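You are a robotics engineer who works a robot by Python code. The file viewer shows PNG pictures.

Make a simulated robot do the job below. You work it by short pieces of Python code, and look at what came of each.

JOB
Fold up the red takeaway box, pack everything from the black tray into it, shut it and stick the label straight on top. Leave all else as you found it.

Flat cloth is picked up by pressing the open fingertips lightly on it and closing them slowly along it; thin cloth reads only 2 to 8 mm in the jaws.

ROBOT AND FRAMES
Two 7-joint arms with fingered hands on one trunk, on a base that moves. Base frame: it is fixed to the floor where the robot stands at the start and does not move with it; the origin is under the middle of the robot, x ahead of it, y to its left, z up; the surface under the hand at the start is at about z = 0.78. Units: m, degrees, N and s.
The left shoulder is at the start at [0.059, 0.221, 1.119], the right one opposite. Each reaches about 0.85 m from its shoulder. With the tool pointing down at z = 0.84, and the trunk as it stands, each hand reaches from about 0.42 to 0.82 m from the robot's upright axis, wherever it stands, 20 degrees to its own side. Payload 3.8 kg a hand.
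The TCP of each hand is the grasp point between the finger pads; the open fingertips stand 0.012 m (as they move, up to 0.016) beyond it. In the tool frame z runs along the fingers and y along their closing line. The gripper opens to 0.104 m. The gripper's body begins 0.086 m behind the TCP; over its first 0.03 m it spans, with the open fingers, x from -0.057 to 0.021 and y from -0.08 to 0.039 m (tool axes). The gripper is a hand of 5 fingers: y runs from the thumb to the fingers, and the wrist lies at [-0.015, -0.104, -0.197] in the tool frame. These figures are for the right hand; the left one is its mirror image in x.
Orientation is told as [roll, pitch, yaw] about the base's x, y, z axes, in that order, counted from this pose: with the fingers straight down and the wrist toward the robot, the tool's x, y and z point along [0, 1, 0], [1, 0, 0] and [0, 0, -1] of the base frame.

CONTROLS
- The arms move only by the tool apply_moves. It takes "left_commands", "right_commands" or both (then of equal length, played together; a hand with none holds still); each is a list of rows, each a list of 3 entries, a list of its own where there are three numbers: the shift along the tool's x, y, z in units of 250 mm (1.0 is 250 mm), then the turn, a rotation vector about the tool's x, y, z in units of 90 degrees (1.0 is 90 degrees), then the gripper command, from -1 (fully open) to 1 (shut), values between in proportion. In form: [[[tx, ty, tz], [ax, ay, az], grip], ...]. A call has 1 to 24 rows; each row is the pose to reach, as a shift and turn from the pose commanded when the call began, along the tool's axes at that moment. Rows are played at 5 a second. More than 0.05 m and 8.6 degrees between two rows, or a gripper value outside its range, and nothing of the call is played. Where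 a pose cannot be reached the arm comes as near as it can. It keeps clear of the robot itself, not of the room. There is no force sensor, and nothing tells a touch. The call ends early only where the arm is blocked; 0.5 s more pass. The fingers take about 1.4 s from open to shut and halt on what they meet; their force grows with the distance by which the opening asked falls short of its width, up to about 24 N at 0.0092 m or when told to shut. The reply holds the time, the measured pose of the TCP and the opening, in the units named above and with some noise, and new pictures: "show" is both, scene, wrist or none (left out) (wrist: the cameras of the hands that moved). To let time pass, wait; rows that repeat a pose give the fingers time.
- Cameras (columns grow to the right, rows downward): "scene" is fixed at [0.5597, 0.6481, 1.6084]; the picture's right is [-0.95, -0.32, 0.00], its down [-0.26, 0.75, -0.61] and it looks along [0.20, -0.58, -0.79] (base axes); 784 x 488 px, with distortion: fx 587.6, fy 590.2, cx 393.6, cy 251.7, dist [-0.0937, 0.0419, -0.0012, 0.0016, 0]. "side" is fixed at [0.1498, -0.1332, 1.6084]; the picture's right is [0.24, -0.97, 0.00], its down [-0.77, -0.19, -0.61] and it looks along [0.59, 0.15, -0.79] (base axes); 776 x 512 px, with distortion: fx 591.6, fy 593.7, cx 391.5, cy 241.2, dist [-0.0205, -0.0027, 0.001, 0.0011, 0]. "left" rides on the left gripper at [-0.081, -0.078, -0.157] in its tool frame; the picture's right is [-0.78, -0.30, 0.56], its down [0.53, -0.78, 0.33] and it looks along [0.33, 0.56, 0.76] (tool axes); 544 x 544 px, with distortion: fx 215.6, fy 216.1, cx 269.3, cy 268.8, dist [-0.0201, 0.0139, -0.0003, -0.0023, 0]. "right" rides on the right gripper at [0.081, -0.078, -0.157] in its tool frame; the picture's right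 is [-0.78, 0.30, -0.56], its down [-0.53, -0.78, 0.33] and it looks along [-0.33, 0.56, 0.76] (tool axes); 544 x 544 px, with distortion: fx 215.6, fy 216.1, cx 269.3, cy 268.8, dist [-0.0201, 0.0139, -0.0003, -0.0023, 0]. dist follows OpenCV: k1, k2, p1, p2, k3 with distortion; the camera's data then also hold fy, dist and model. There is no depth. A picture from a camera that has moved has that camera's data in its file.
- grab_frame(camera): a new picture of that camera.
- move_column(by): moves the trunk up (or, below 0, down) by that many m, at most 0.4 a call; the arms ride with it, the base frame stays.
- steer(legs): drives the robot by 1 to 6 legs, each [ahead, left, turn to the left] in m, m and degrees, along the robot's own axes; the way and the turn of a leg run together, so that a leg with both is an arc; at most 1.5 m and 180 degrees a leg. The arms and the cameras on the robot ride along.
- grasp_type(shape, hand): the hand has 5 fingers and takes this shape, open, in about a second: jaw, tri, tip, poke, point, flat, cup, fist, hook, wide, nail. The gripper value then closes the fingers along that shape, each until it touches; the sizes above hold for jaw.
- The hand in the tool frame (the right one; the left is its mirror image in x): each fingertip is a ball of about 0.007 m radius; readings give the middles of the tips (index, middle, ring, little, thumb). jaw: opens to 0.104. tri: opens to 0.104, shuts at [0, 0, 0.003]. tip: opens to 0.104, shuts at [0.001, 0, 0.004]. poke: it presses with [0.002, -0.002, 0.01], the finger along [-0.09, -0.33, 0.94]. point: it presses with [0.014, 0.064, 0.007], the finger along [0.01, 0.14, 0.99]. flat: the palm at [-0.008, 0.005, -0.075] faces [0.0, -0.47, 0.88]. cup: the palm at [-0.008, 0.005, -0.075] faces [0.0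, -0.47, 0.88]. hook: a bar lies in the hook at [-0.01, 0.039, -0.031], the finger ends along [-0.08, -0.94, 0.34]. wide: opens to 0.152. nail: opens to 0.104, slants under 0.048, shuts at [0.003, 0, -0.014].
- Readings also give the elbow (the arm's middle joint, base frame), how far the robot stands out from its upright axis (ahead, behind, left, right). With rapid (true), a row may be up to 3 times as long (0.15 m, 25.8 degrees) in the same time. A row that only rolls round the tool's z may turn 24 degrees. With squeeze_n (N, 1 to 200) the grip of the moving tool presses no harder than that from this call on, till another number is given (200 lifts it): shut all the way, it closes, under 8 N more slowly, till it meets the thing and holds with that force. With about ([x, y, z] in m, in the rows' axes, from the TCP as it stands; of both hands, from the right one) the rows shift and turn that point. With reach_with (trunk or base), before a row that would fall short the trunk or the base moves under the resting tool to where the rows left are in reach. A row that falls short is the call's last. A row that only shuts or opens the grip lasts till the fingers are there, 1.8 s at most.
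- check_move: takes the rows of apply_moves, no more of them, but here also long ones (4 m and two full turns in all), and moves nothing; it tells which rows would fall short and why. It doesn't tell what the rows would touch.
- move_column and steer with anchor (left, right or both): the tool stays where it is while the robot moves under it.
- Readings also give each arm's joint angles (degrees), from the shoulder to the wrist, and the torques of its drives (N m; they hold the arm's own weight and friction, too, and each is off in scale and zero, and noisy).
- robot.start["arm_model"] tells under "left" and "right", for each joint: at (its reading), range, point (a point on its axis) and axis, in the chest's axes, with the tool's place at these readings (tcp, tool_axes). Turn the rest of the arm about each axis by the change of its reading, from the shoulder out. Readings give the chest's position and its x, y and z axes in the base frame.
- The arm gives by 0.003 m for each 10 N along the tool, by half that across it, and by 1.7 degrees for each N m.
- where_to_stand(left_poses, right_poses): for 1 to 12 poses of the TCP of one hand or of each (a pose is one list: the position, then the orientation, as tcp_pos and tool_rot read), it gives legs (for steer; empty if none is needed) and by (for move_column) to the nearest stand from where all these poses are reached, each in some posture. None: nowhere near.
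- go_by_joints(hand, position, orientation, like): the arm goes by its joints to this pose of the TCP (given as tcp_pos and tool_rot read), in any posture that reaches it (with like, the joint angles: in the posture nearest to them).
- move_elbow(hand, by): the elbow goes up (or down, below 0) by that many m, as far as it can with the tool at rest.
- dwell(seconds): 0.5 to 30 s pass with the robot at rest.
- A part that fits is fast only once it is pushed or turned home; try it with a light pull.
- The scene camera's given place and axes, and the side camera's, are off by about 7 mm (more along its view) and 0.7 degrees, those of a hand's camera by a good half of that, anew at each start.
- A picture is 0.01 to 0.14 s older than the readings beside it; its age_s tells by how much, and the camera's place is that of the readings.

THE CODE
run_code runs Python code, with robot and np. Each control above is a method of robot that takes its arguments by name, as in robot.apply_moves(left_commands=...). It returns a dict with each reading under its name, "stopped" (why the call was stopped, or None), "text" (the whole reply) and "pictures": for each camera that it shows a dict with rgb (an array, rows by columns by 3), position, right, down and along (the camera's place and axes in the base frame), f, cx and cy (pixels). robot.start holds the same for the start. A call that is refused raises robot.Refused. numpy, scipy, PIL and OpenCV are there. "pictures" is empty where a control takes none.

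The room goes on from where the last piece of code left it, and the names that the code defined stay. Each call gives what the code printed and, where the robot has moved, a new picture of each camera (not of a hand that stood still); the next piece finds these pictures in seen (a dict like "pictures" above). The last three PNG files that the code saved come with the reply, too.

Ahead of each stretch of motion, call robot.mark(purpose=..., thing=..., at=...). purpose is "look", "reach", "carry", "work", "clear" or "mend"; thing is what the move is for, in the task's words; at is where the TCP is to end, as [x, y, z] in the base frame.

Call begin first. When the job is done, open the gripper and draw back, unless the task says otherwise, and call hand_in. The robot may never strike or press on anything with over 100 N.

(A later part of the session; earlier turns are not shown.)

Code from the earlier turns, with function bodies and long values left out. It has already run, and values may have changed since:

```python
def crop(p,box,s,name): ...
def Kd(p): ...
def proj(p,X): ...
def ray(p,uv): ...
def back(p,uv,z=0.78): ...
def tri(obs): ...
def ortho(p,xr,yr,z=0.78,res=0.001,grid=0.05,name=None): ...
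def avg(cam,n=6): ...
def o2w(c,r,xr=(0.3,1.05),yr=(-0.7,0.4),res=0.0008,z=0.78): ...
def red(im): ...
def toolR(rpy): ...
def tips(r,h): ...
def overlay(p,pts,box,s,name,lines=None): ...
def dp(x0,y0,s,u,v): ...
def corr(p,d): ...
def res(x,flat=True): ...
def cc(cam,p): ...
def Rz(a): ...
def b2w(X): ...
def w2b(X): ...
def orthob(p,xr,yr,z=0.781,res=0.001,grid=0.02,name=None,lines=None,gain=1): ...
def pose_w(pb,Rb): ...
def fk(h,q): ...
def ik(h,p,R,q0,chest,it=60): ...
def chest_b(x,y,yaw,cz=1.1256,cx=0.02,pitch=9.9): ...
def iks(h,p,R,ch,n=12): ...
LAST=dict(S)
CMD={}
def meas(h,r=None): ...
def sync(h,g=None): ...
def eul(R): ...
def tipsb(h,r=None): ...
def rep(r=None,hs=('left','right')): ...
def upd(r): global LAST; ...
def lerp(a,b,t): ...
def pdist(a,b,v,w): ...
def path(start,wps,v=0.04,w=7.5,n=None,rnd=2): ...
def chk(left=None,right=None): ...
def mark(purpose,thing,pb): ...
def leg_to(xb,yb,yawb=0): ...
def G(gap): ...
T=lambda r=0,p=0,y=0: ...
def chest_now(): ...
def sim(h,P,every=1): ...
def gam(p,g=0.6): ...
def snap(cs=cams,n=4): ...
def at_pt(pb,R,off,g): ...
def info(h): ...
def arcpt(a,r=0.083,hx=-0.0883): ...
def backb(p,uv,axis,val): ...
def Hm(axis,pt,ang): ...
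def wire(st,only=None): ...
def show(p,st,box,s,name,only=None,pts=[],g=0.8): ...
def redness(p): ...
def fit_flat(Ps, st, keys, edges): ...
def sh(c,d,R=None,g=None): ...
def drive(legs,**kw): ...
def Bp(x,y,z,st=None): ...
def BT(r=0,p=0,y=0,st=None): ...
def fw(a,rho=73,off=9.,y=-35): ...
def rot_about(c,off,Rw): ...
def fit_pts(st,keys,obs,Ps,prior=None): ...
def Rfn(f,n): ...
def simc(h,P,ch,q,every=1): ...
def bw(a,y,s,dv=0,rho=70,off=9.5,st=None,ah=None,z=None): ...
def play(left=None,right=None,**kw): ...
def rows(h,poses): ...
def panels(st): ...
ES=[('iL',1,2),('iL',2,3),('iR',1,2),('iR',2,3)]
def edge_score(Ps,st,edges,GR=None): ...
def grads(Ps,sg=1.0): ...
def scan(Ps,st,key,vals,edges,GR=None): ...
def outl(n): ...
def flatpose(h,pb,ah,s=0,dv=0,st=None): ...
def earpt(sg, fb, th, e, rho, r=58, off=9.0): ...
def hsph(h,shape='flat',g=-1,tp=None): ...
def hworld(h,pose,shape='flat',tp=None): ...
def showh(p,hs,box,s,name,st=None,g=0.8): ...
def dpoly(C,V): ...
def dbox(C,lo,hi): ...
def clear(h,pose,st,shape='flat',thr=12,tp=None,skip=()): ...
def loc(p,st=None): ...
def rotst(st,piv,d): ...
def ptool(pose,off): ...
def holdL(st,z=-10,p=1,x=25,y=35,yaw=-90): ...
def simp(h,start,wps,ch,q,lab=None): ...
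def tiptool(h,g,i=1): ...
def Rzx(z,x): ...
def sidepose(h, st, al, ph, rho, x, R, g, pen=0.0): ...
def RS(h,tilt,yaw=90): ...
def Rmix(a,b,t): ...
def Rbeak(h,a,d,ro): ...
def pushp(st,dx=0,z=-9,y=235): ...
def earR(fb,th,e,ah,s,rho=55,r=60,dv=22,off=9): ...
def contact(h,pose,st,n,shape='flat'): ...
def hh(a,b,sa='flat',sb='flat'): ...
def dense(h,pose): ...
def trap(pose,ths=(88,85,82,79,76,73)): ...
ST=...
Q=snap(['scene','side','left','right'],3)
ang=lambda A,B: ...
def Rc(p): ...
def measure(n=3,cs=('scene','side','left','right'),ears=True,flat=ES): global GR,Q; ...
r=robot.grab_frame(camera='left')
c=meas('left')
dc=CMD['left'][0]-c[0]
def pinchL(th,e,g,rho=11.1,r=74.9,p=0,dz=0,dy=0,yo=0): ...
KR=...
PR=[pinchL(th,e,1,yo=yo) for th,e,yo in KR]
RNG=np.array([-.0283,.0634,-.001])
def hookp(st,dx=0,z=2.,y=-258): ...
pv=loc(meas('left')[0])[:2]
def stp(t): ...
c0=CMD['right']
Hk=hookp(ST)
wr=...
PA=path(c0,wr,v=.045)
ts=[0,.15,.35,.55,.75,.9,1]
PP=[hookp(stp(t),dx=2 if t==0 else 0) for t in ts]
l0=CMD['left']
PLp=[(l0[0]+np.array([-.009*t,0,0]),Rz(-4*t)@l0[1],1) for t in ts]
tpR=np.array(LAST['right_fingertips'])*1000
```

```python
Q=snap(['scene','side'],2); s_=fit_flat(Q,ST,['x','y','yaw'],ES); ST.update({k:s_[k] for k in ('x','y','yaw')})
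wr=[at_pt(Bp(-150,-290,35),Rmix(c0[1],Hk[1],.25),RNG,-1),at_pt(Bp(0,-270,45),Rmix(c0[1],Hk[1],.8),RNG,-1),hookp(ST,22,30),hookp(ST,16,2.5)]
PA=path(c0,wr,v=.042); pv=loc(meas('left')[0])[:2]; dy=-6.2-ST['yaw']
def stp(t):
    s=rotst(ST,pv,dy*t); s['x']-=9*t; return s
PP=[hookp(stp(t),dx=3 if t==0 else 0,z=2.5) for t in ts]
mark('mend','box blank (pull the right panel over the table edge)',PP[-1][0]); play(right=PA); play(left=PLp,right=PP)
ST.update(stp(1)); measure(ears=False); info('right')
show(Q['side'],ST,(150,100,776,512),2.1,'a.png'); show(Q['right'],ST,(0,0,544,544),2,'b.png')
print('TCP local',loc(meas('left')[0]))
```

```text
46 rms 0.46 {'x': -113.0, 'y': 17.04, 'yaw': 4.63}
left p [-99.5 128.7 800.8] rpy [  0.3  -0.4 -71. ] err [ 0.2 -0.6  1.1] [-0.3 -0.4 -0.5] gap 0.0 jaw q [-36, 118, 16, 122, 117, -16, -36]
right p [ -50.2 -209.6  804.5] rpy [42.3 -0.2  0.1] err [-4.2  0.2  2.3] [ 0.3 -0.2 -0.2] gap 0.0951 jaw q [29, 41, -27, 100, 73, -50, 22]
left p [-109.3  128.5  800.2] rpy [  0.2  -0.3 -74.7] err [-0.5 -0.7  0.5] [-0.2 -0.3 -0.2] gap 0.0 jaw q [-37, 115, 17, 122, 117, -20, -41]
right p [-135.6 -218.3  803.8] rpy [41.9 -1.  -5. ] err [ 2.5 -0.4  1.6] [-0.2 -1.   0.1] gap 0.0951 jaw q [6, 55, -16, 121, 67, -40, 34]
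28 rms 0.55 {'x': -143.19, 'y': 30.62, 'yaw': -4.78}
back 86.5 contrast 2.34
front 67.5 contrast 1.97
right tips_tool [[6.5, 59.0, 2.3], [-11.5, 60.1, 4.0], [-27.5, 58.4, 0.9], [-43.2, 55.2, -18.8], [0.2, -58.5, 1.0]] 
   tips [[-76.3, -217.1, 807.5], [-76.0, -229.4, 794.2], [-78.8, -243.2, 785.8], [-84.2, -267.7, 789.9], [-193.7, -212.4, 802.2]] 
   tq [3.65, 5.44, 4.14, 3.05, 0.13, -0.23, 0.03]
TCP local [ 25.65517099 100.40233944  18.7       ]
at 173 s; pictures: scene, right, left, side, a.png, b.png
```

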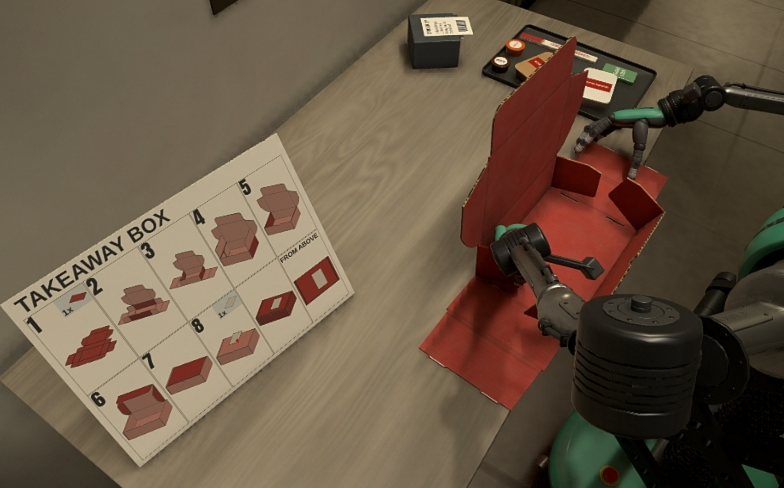

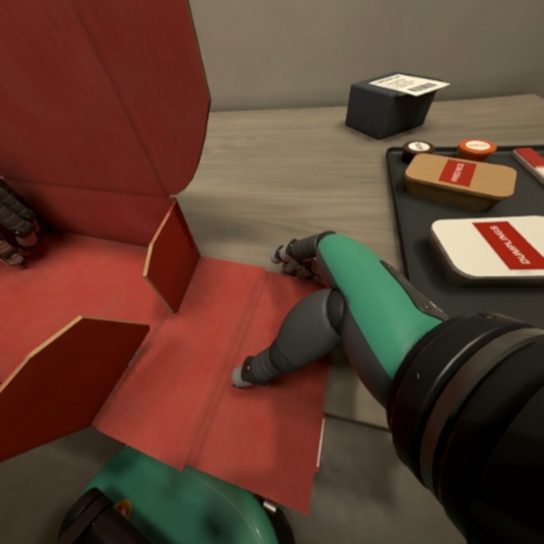

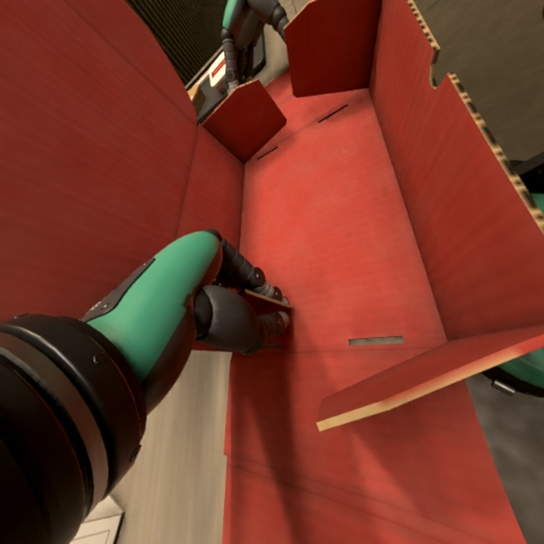

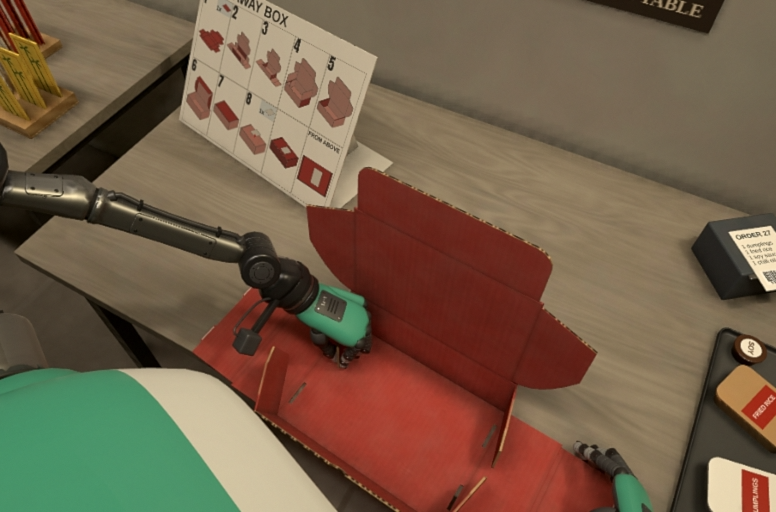

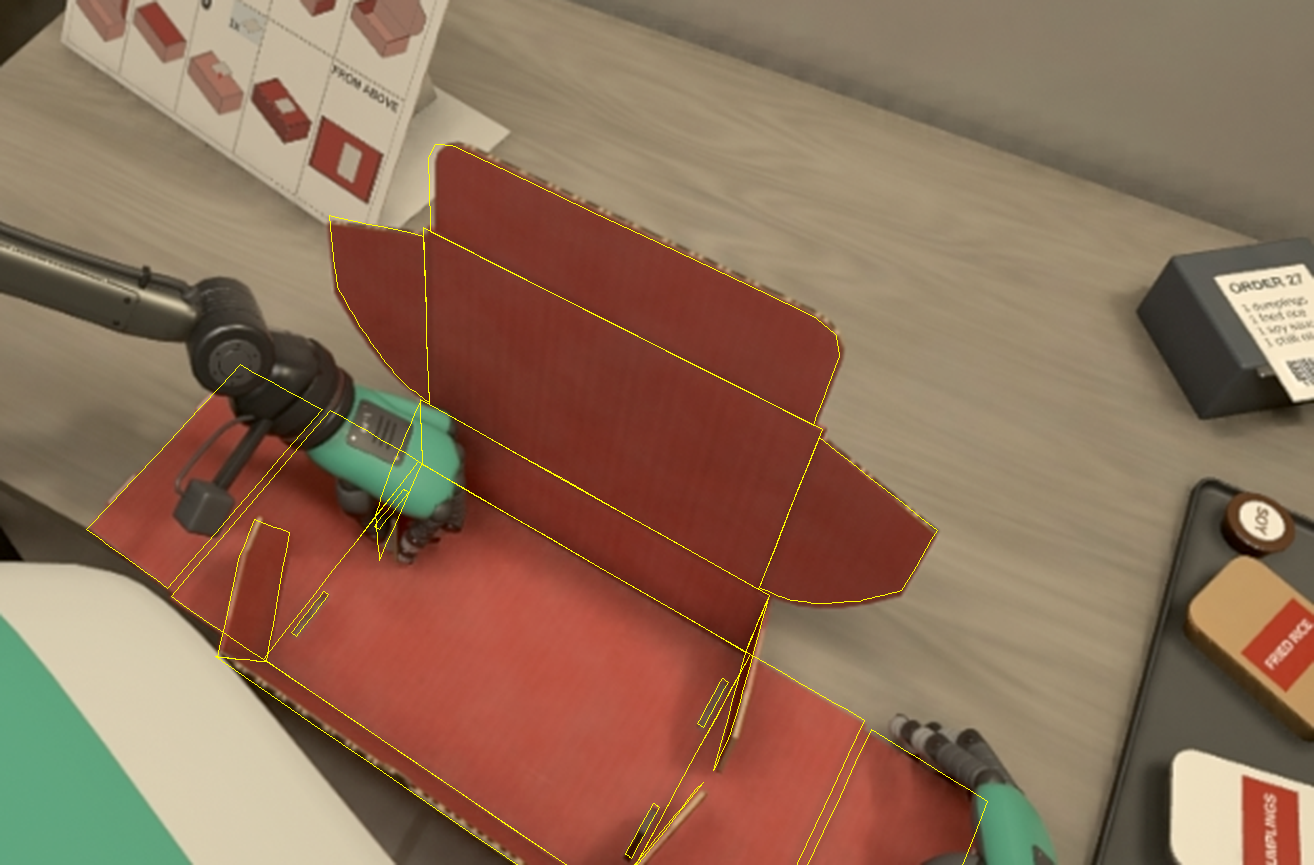

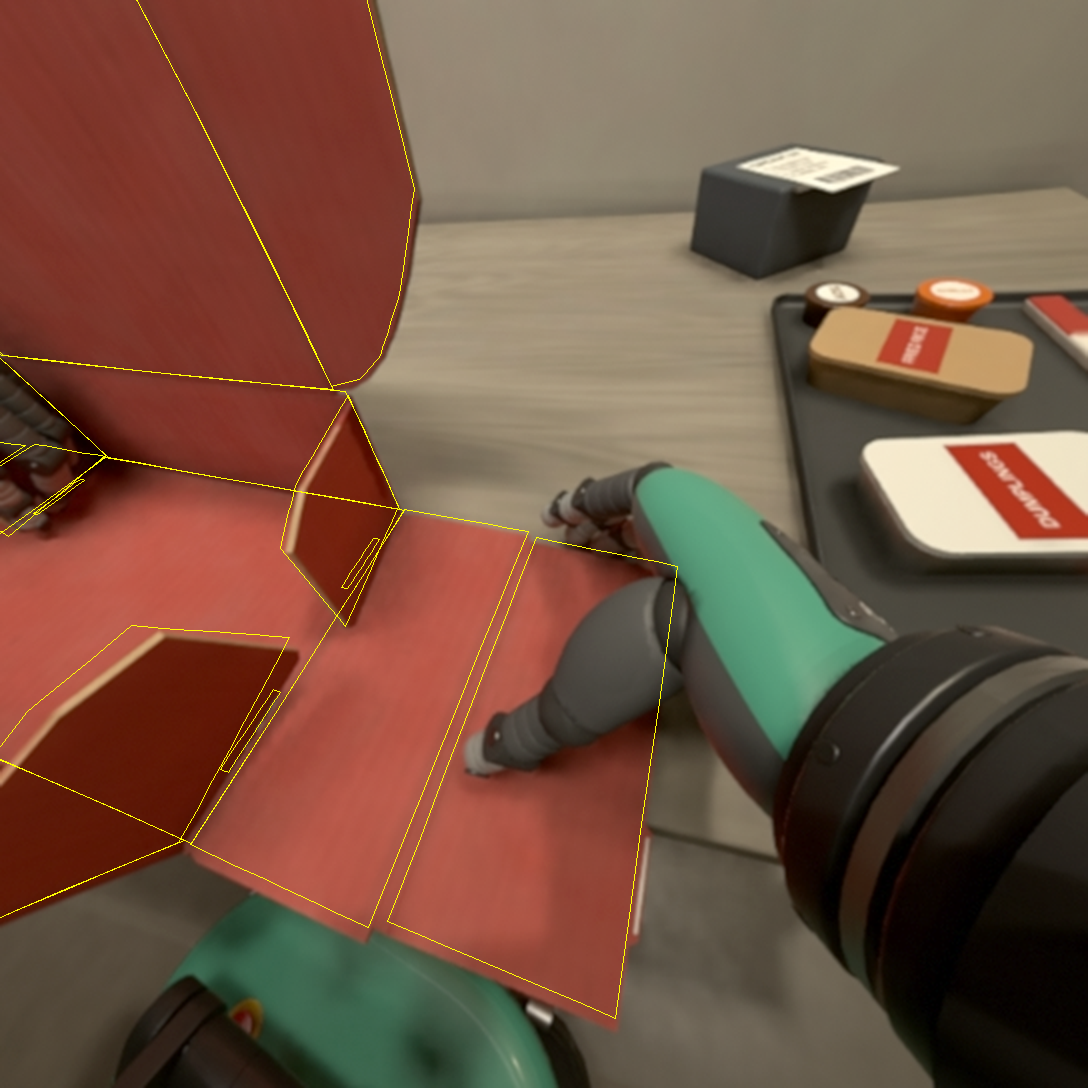

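```python
l0=CMD['left']; tq0=np.array(LAST['left_joint torques'])
def force(h,tq0):
    q=np.array(LAST[h+'_joint angles']); t,Rt,pts,axs=fk(h,q); J=np.cross(axs,t-pts); cR=chest_now()[1]
    F=np.linalg.lstsq(J,np.array(LAST[h+'_joint torques'])-tq0,rcond=None)[0]; return np.round(cR@F,1)
mark('work','box base (hold it down)',l0[0]-[0,0,.017])
play(left=[sh(l0,[0,0,-d/1000]) for d in (6,11,14.5,17)])
measure(ears=False); info('left'); print(force('left',tq0))
show(Q['side'],ST,(150,100,776,512),2.1,'a.png'); show(Q['left'],ST,(100,150,450,500),3,'b.png'); show(Q['right'],ST,(0,0,544,544),2,'c.png')
print('TCP local',loc(meas('left')[0]))
```

```text
left p [-109.5  125.9  795. ] rpy [  0.4   0.2 -74.6] err [-0.8 -3.4 12.3] [ 0.3 -0.3 -0.1] gap 0.0 jaw q [-40, 117, 19, 122, 117, -19, -40]
right p [-139.6 -218.1  804.2] rpy [41.9 -0.9 -5. ] err [-1.6 -0.2  2. ] [-0.2 -0.9  0.1] gap 0.0951 jaw q [6, 55, -16, 120, 68, -40, 34]
28 rms 0.45 {'x': -144.03, 'y': 30.83, 'yaw': -5.03}
back 90.5 contrast 2.69
front 68.5 contrast 2.49
left tips_tool [[-2.3, -1.2, 3.7], [10.4, 0.0, 2.2], [27.6, -0.8, -0.7], [42.3, 1.1, -12.2], [-0.7, -14.1, 2.5]] 
   tips [[-112.0, 126.5, 791.3], [-99.5, 128.7, 792.9], [-83.1, 134.0, 795.9], [-68.5, 136.0, 807.5], [-113.9, 139.3, 792.5]] 
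   tq [0.77, 4.61, -1.05, -2.66, -0.92, 0.23, -0.34]
[  6.6  -6.2 -29.5]
TCP local [26.04233869 97.72399595 13.5       ]
at 179 s; pictures: scene, left, side, a.png, b.png, c.png
```

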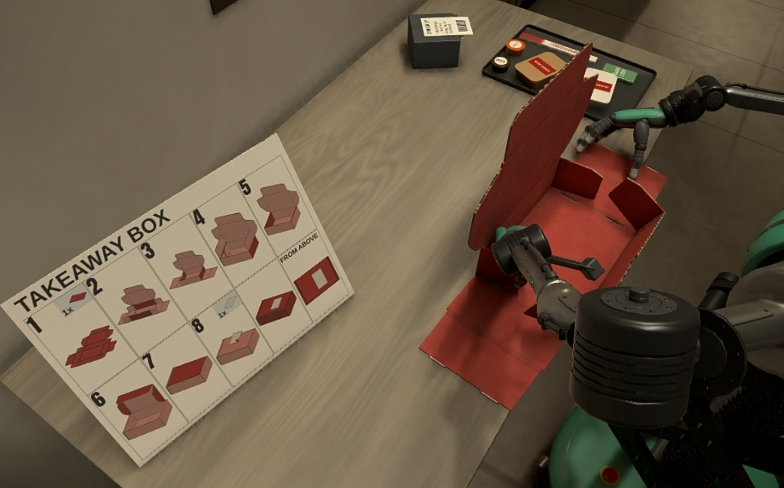

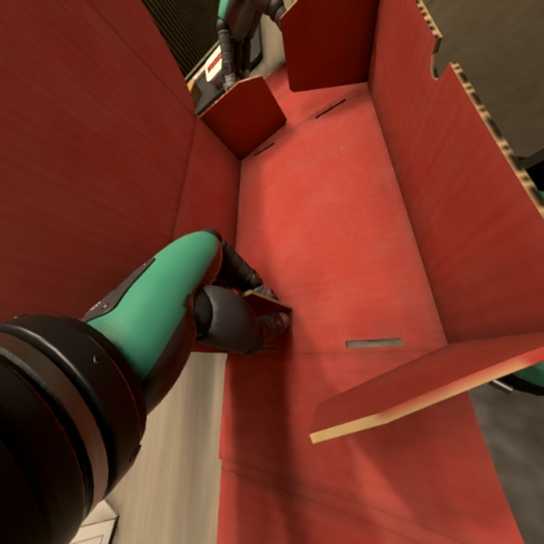

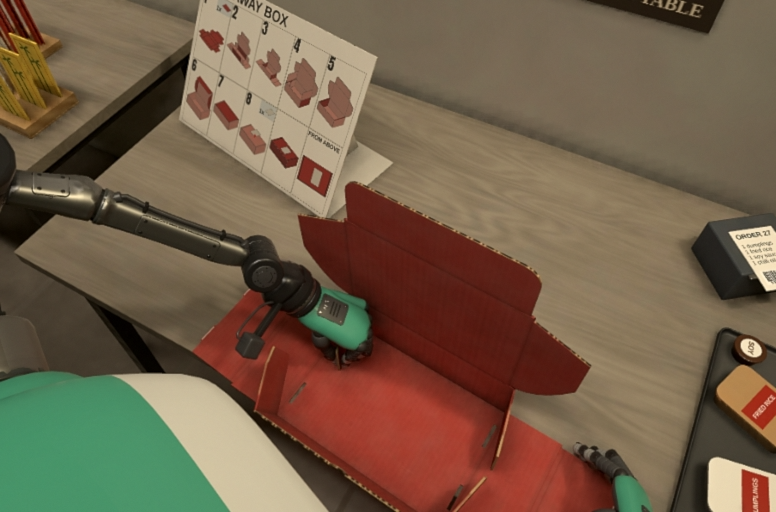

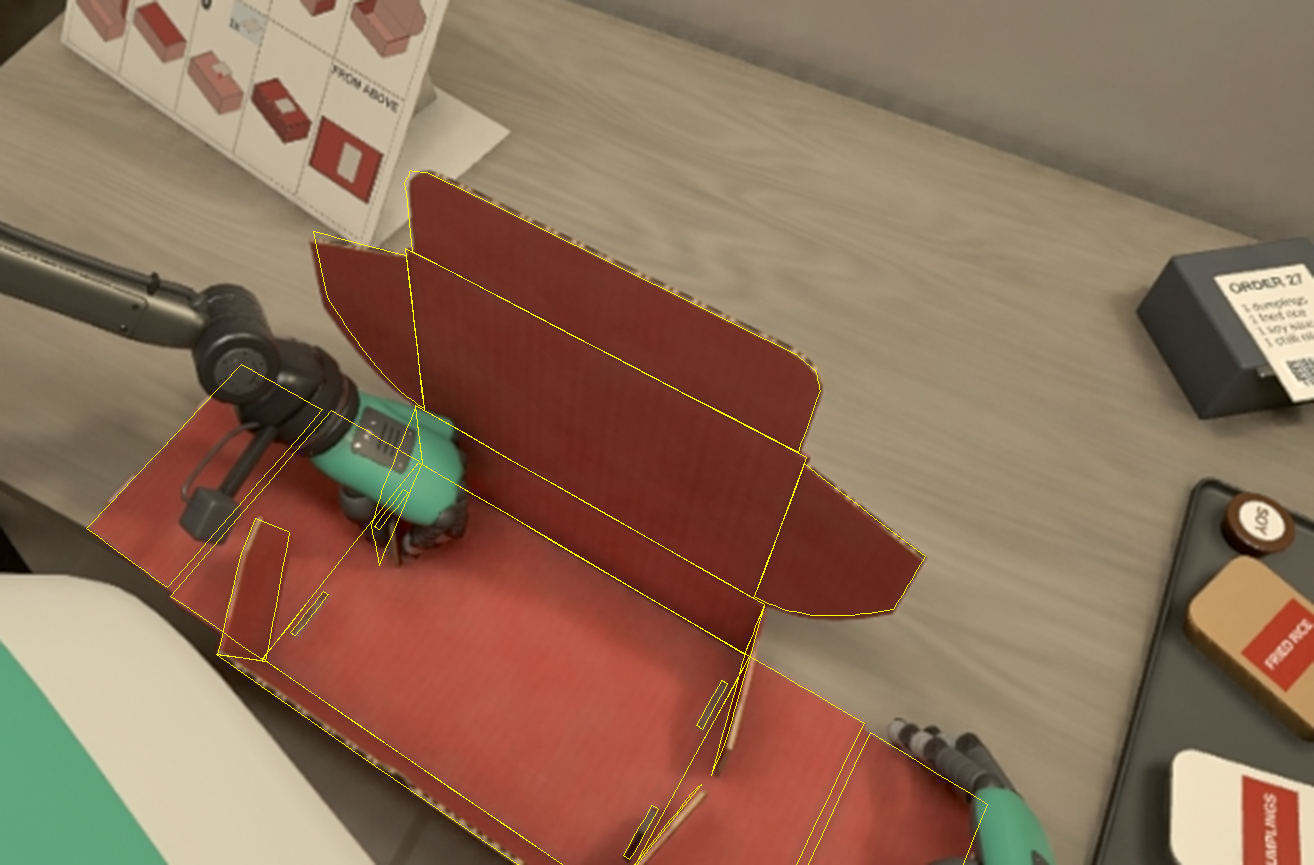

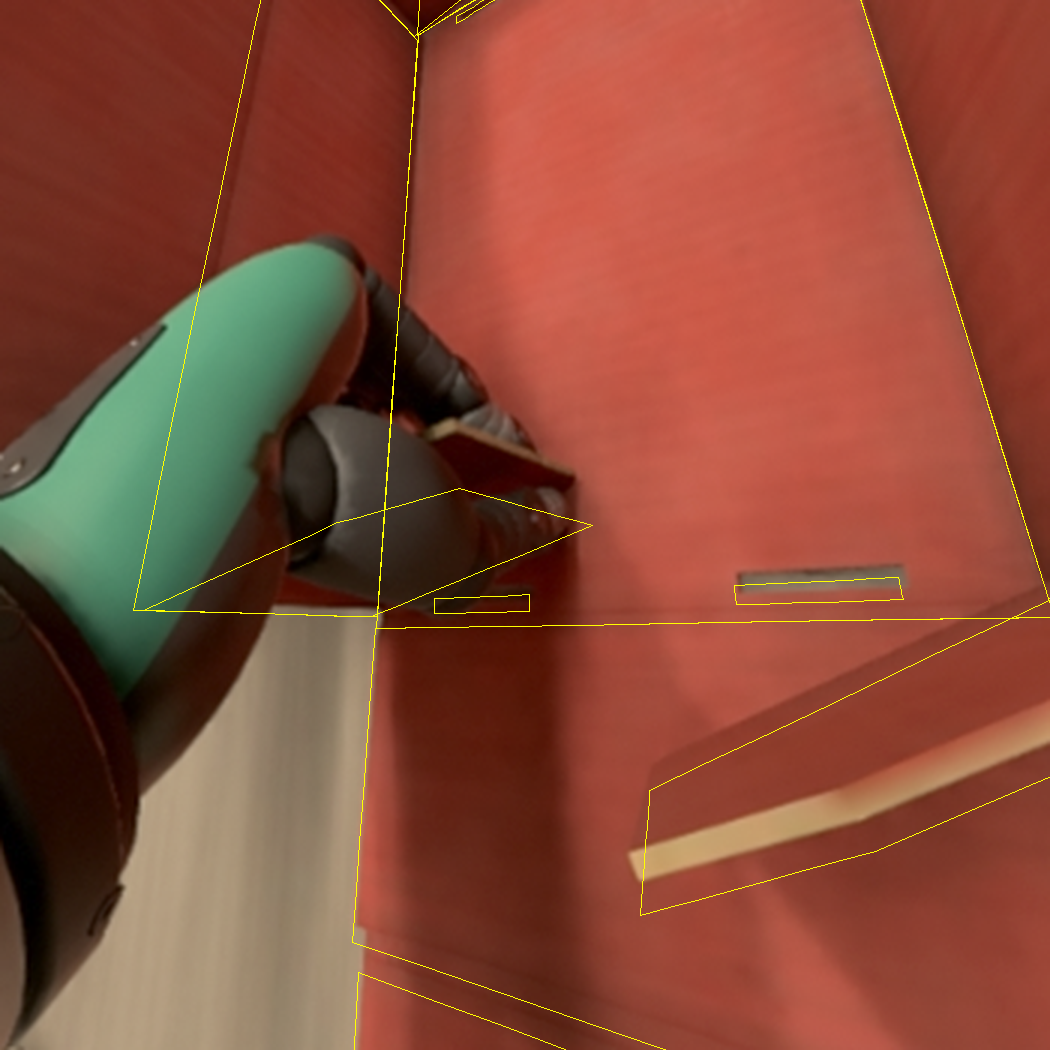

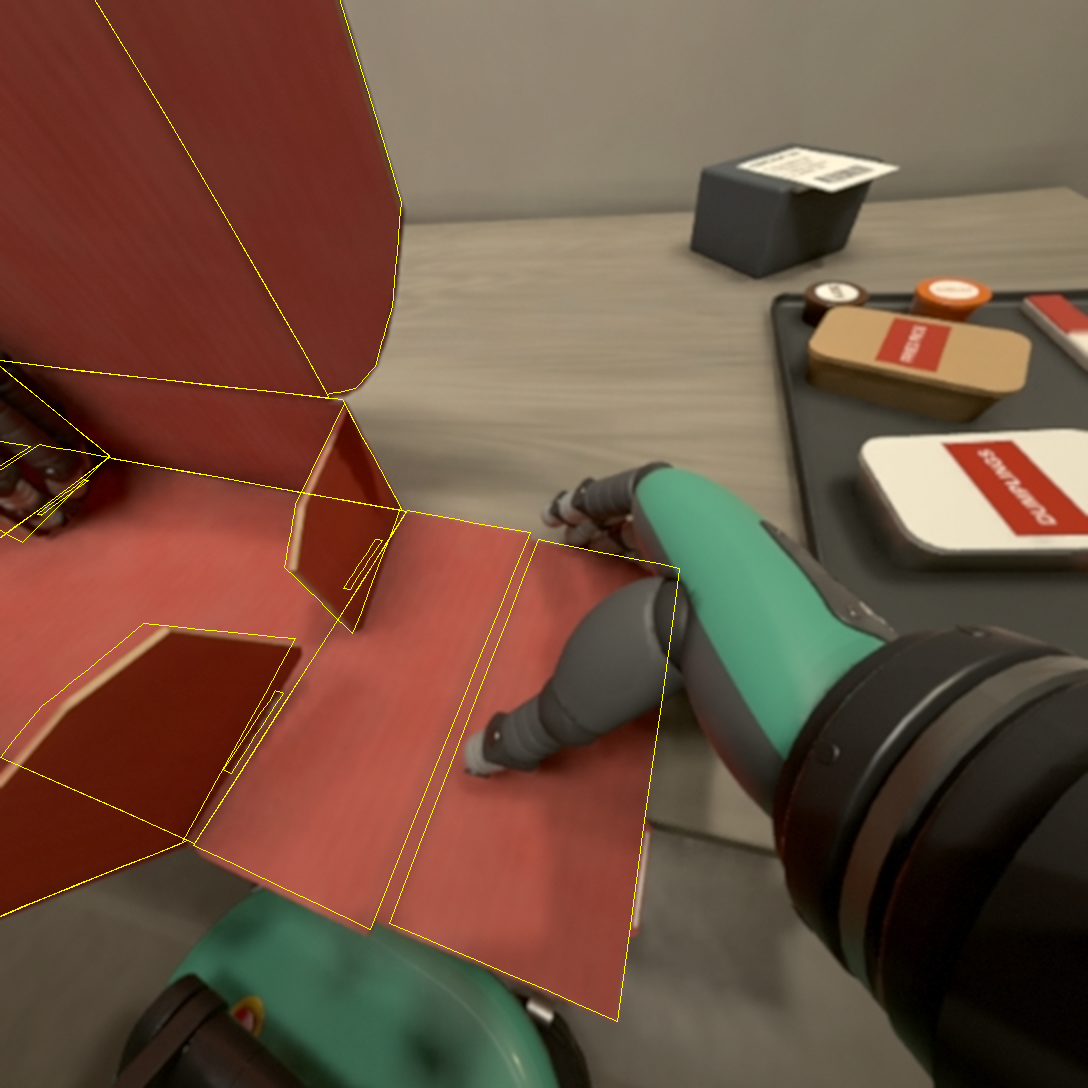

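```python
Q=snap(['scene','side','left','right'],6)
crop(gam(Q['right'],0.5),(0,160,110,290),9,'a.png'); crop(gam(Q['left'],0.55),(170,250,320,370),8,'b.png'); crop(gam(Q['side'],0.55),(290,280,400,390),9,'c.png')
```

```text
at 189 s; pictures: a.png, b.png, c.png
```

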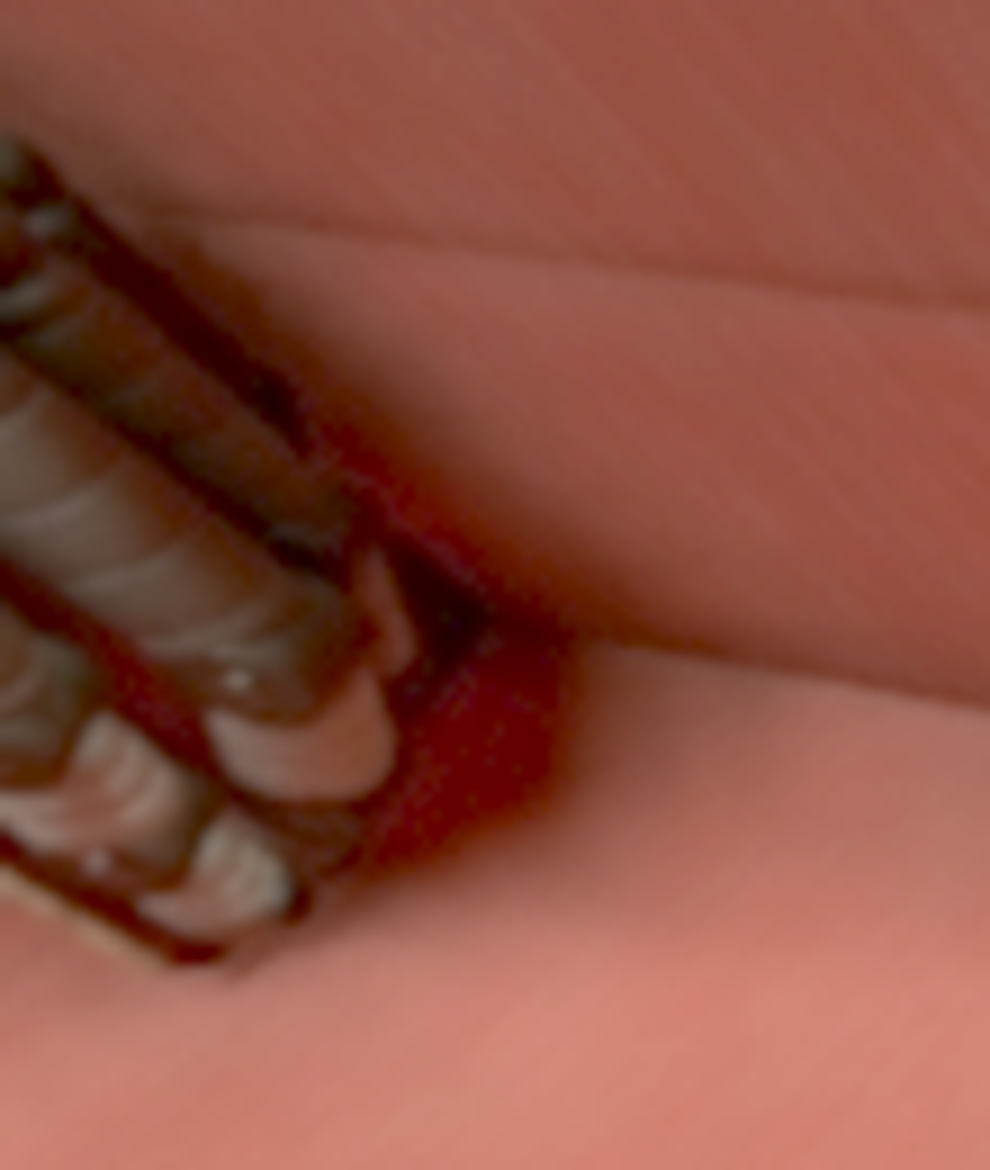

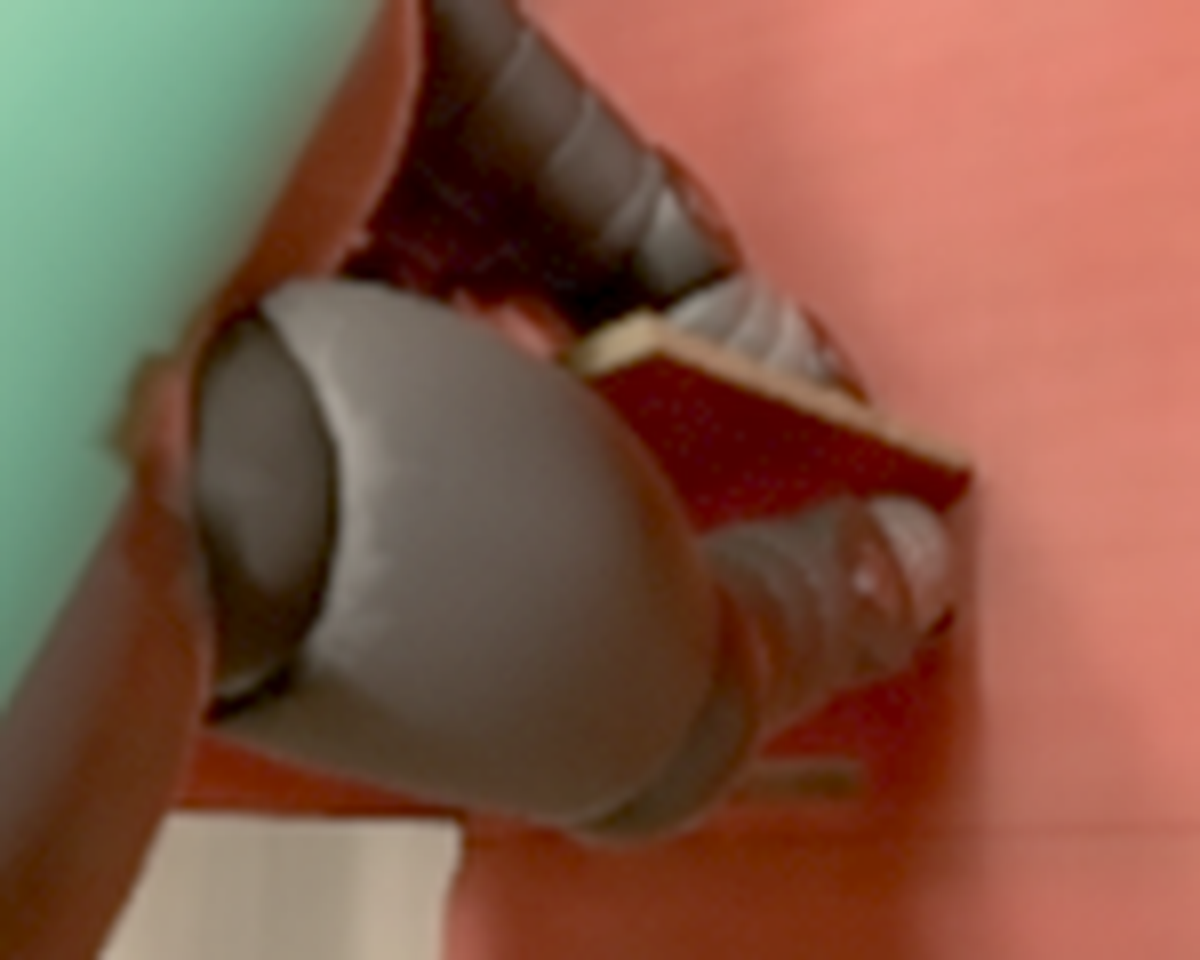

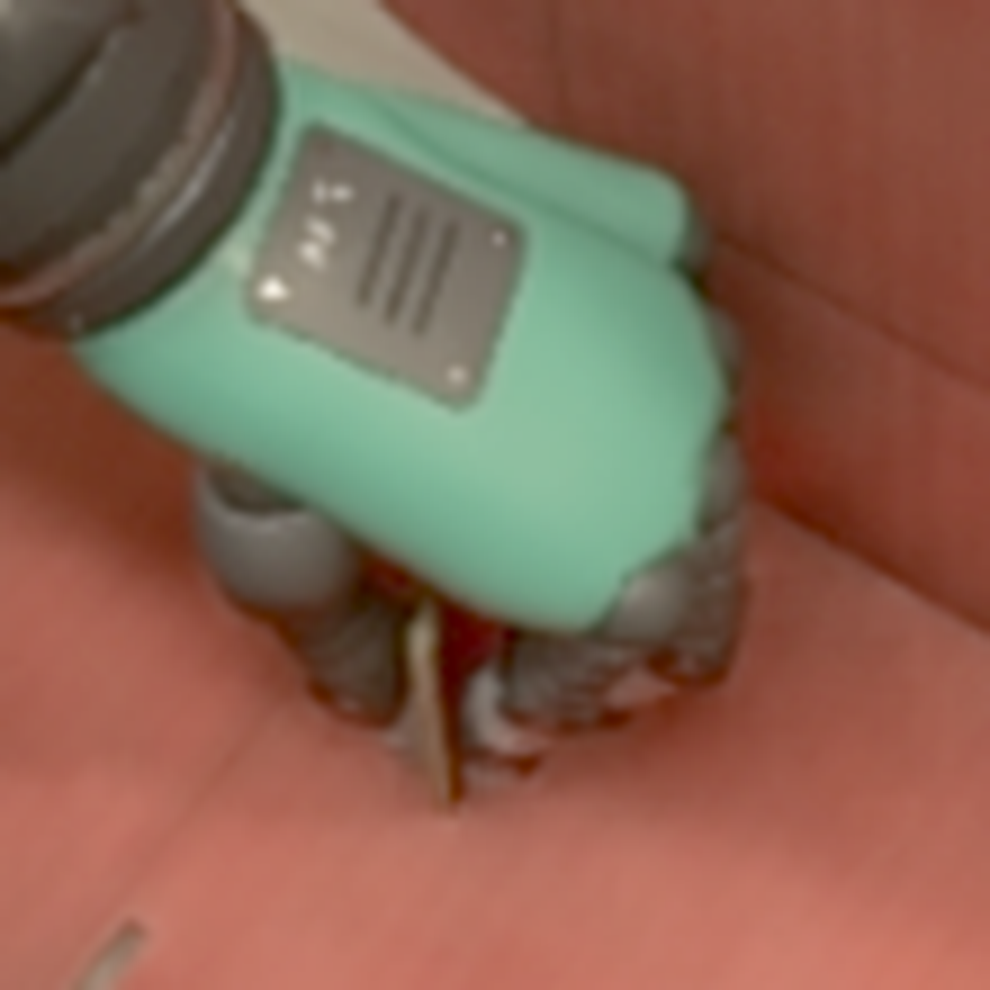

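```python
ST.update(x=-144.3,y=29.3,yaw=-5.0,back=90,eBL=114,eBR=78,eFR=79,front=68.5)
Rb=Rbeak('right',62,8,0); Re=RS('right',-50)
KEY=[(0,0,36,-69,Rb,-1),(8,0,38,-68,Rmix(Rb,Re,.02),-1),(18,0,42,-64,Rmix(Rb,Re,.1),-1),(32,0,48,-52,Rmix(Rb,Re,.28),-.9),(48,0,54,-32,Rmix(Rb,Re,.52),-.7),(68,0,58,-8,Rmix(Rb,Re,.8),-.5),(88,0,60,8,Re,-.3)]
WK=[]
for k in KEY:
    p,s=sidepose('right',ST,*k); WK.append(p)
    print(k[:4],np.round(loc(np.array([ptool(p,tiptool('right',k[5],i)) for i in (0,1,4)]))).astype(int).tolist(),clear('right',p,s,'jaw',thr=20))
c0=CMD['right']; U=sh(WK[0],[0,0,-.008]); ex=Bp(1,0,0)-Bp(0,0,0)
wr=[sh(c0,[0,-.004,.03]),at_pt(Bp(-10,-275,50),Rmix(c0[1],U[1],.45),RNG,-1),sh(U,-52*ex+[0,0,.075],R=Rmix(c0[1],U[1],.9)),sh(U,-48*ex+[0,0,-.003]),U]
PA=path(c0,wr,v=.04)
for p in PA: print(np.round(loc(ptool(p,tiptool('right',-1,0)))),clear('right',p,ST,'jaw'))
chk(right=PA+path(U,WK,v=.04,w=10));
```

```text
(0, 0, 36, -69) [[-68, -262, -16], [-69, -264, -33], [-174, -208, -22]] {'iR': 'index -0'}
(8, 0, 38, -68) [[-68, -267, 6], [-68, -268, -11], [-175, -215, -4]] {'iR': 'index 1'}
(18, 0, 42, -64) [[-66, -268, 34], [-64, -271, 17], [-175, -226, 9]] {'iR': 'index 0'}
(32, 0, 48, -52) [[-58, -263, 68], [-52, -267, 53], [-158, -248, 16]] {'iR': 'index 0'}
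(48, 0, 54, -32) [[-44, -244, 105], [-32, -248, 94], [-114, -262, 31]] {'iR': 'index 0'}
(68, 0, 58, -8) [[-24, -202, 137], [-8, -205, 132], [-49, -249, 61]] {'iR': 'index 0'}
(88, 0, 60, 8) [[-9, -152, 150], [8, -151, 149], [-3, -206, 87]] {'iR': 'middle -0'}
[  71. -245.   54.] {}
[  38. -248.   66.] {}
[   5. -252.   71.] {}
[ -30. -254.   71.] {}
[ -66. -257.   65.] {}
[-101. -259.   50.] {}
[-118. -261.   15.] {}
[-107. -262.  -22.] {}
[ -68. -262.  -24.] {'iR': 'index 7'}
every row is in reach
right fingertips at the last pose, as now bent (base frame): [[0.417, -0.187, 0.945], [0.434, -0.192, 0.945], [0.449, -0.2, 0.947], [0.457, -0.221, 0.956], [0.396, -0.262, 0.856]]
at 191 s; pictures: scene, side
```

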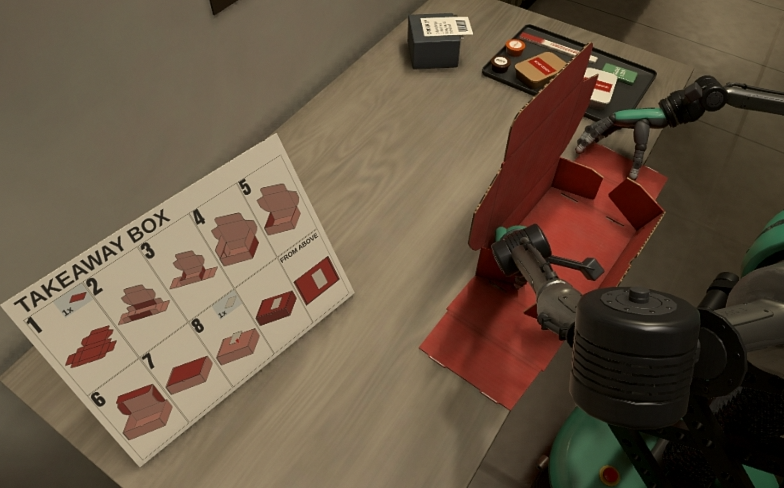

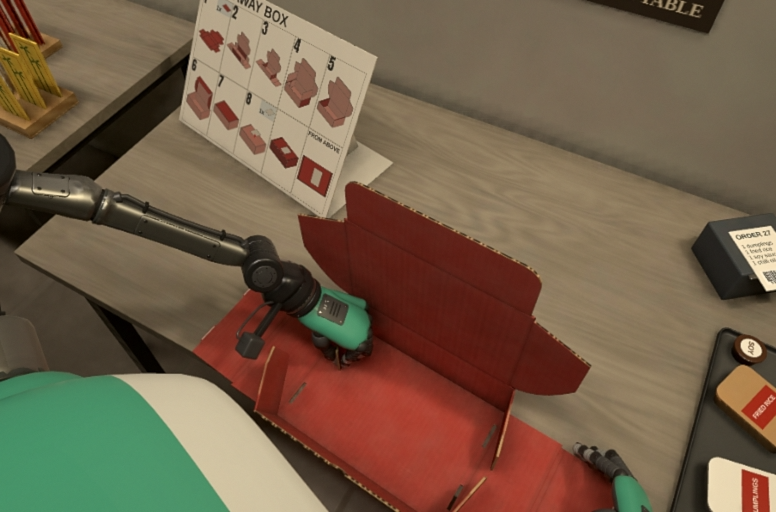

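```python
mark('reach','right side panel',U[0]); play(right=PA)
P1_=path(U,WK[:4],v=.016,w=6); print(len(P1_))
mark('work','right side wall (fold it up)',WK[-1][0]); play(right=P1_)
Q=snap(['scene','side','left','right'],2); GR=grads(Q)
scan(Q,ST,'back',np.arange(60,95,.5),outl('tuck')+outl('dL')+outl('dR'),GR)
scan(Q,ST,'oR',np.arange(0,50,.5),outl('oR')+outl('iR'),GR)
show(Q['scene'],ST,(400,0,784,420),2.6,'a.png'); show(Q['right'],ST,(0,0,544,544),2,'b.png'); print(force('left',tq0))
```

```text
left p [-109.2  125.8  794.9] rpy [  0.1   0.3 -74.5] err [-0.4 -3.5 12.2] [ 0.3 -0.   0. ] gap 0.0 jaw q [-39, 118, 18, 121, 119, -18, -42]
right p [-288.8 -197.5  750.6] rpy [ 82.    0.1 -33.2] err [-1.9 -0.4 -1.4] [ 0.1  0.1 -0.2] gap 0.0951 jaw q [-44, 12, 6, 118, 130, -35, -40]
7
left p [-109.4  125.1  796.2] rpy [  0.3   0.  -74.6] err [-0.7 -4.2 13.5] [ 0.1 -0.3 -0.1] gap 0.0 jaw q [-38, 118, 18, 122, 119, -18, -42]
right p [-272.2 -218.2  820.2] rpy [ 76.8 -24.4 -15.3] err [ 1.7  0.7 -1.4] [ 0.1  0.2 -0.3] gap 0.0968 jaw q [-35, 20, 14, 118, 132, -52, -48]
back 88.0 contrast 1.61
oR 33.0 contrast 1.63
[  7.9 -10.3 -36.7]
at 197 s; pictures: scene, right, side, a.png, b.png
```

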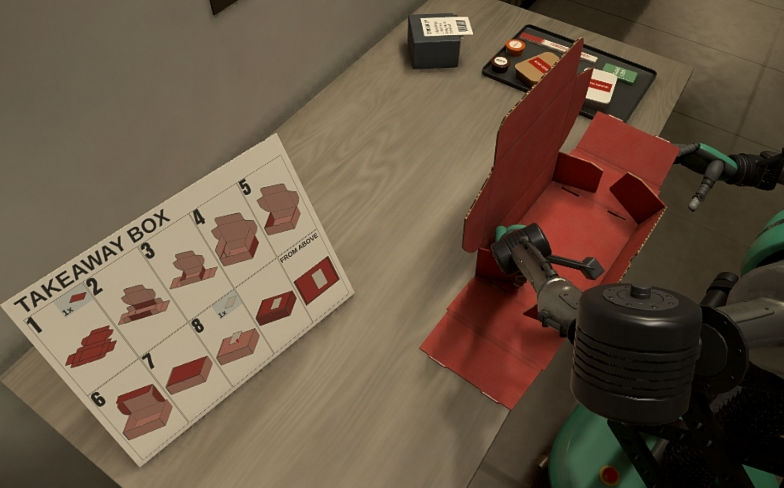

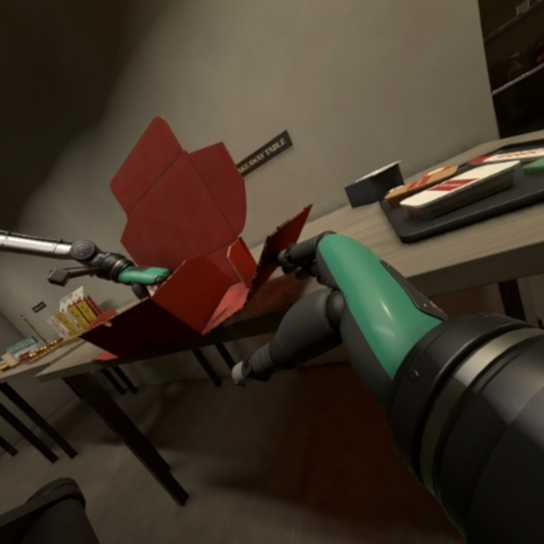

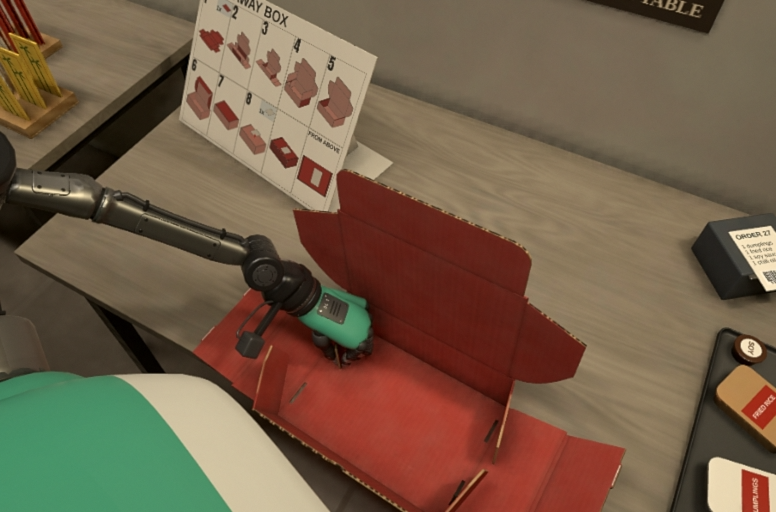

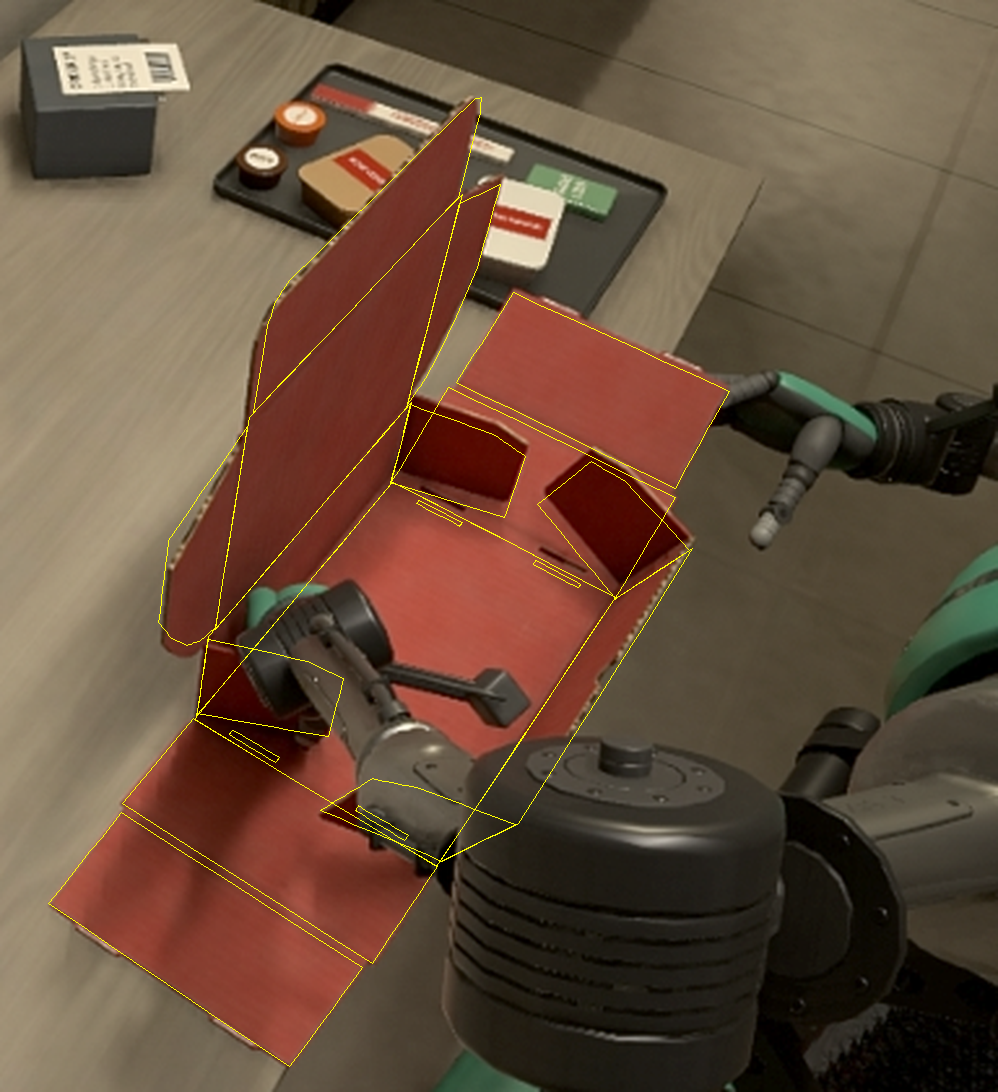

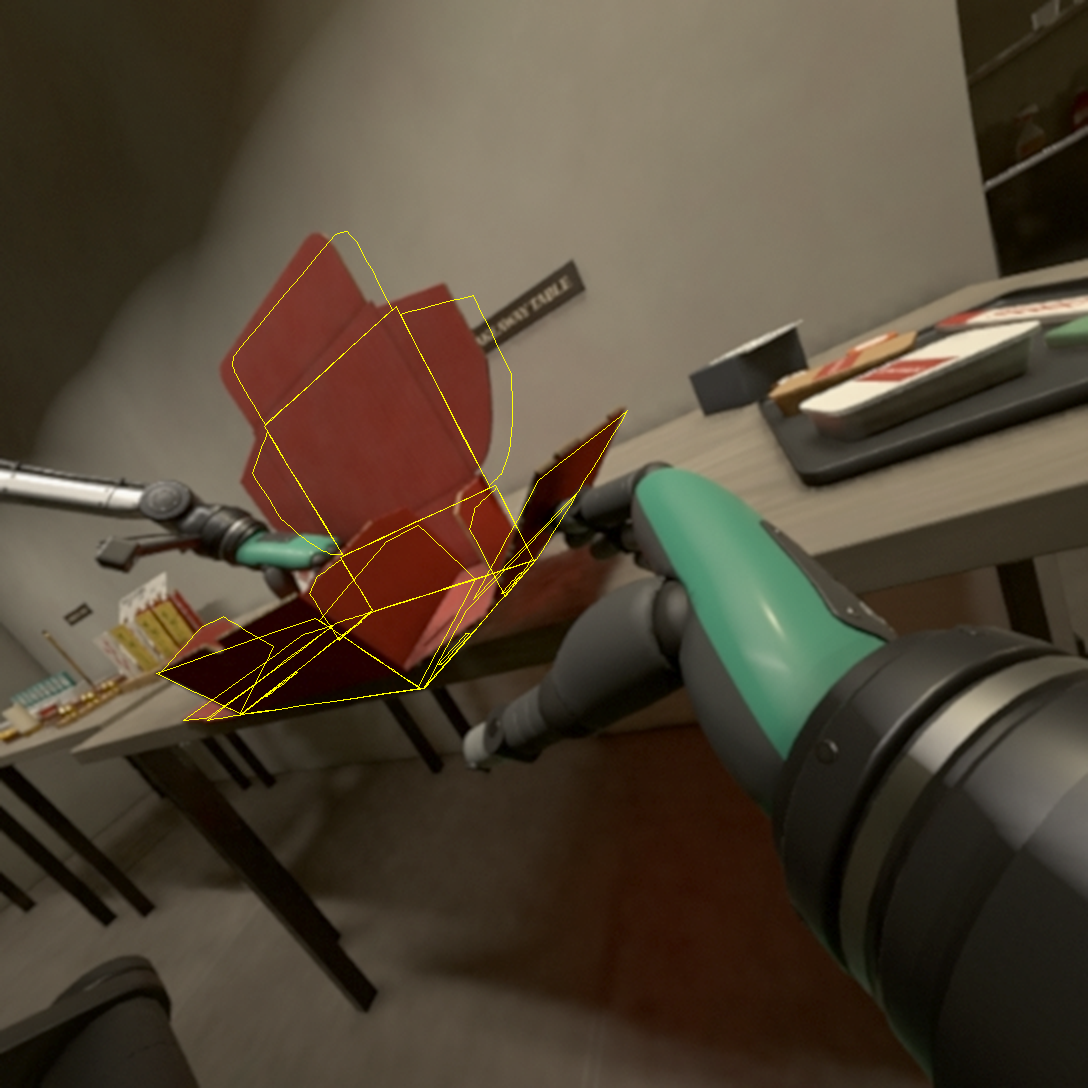

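```python
def tilted(st,b): return dict(st,roll=-b,z=138*np.sin(np.radians(b)),oL=b)
def fitgen(Ps,GR,st,spec,edges,it=3,pre=None):
    st=dict(st); pre=pre or (lambda s:s)
    for k in range(it):
        for key,w in spec:
            vals=st.get(key,0.)+np.linspace(-w,w,13)/(1+k); sc=[edge_score(Ps,pre(dict(st,**{key:v})),edges,GR) for v in vals]; st[key]=float(vals[int(np.argmax(sc))])
    print({k:round(st[k],1) for k,w in spec}); return st
Q=snap(['scene','side','right','left'],3); GR=grads(Q)
ED=outl('tuck')+outl('dL')+outl('dR')+outl('oR')+outl('iR')+outl('eBR')+outl('eFR')+[('front',1,2),('front',3,0)]+outl('slotR1')+outl('slotR-1')
s1=fitgen(Q,GR,dict(ST,b=3,oR=24,iR=0,back=88),[('b',2),('back',3),('oR',6),('iR',8),('eBR',10),('eFR',8),('front',4),('yaw',1),('y',3)],ED,4,lambda s:tilted(s,s['b']))
s2=tilted(s1,s1['b'])
show(Q['scene'],s2,(470,60,720,330),4,'a.png'); show(Q['right'],s2,(60,100,340,380),3.6,'b.png'); show(Q['side'],s2,(380,300,680,512),4,'c.png')
```

```text
{'b': 3.0, 'back': 89.0, 'oR': 24.1, 'iR': 4.2, 'eBR': 78.3, 'eFR': 78.8, 'front': 69.3, 'yaw': -4.9, 'y': 30.4}
at 197 s; pictures: a.png, b.png, c.png
```

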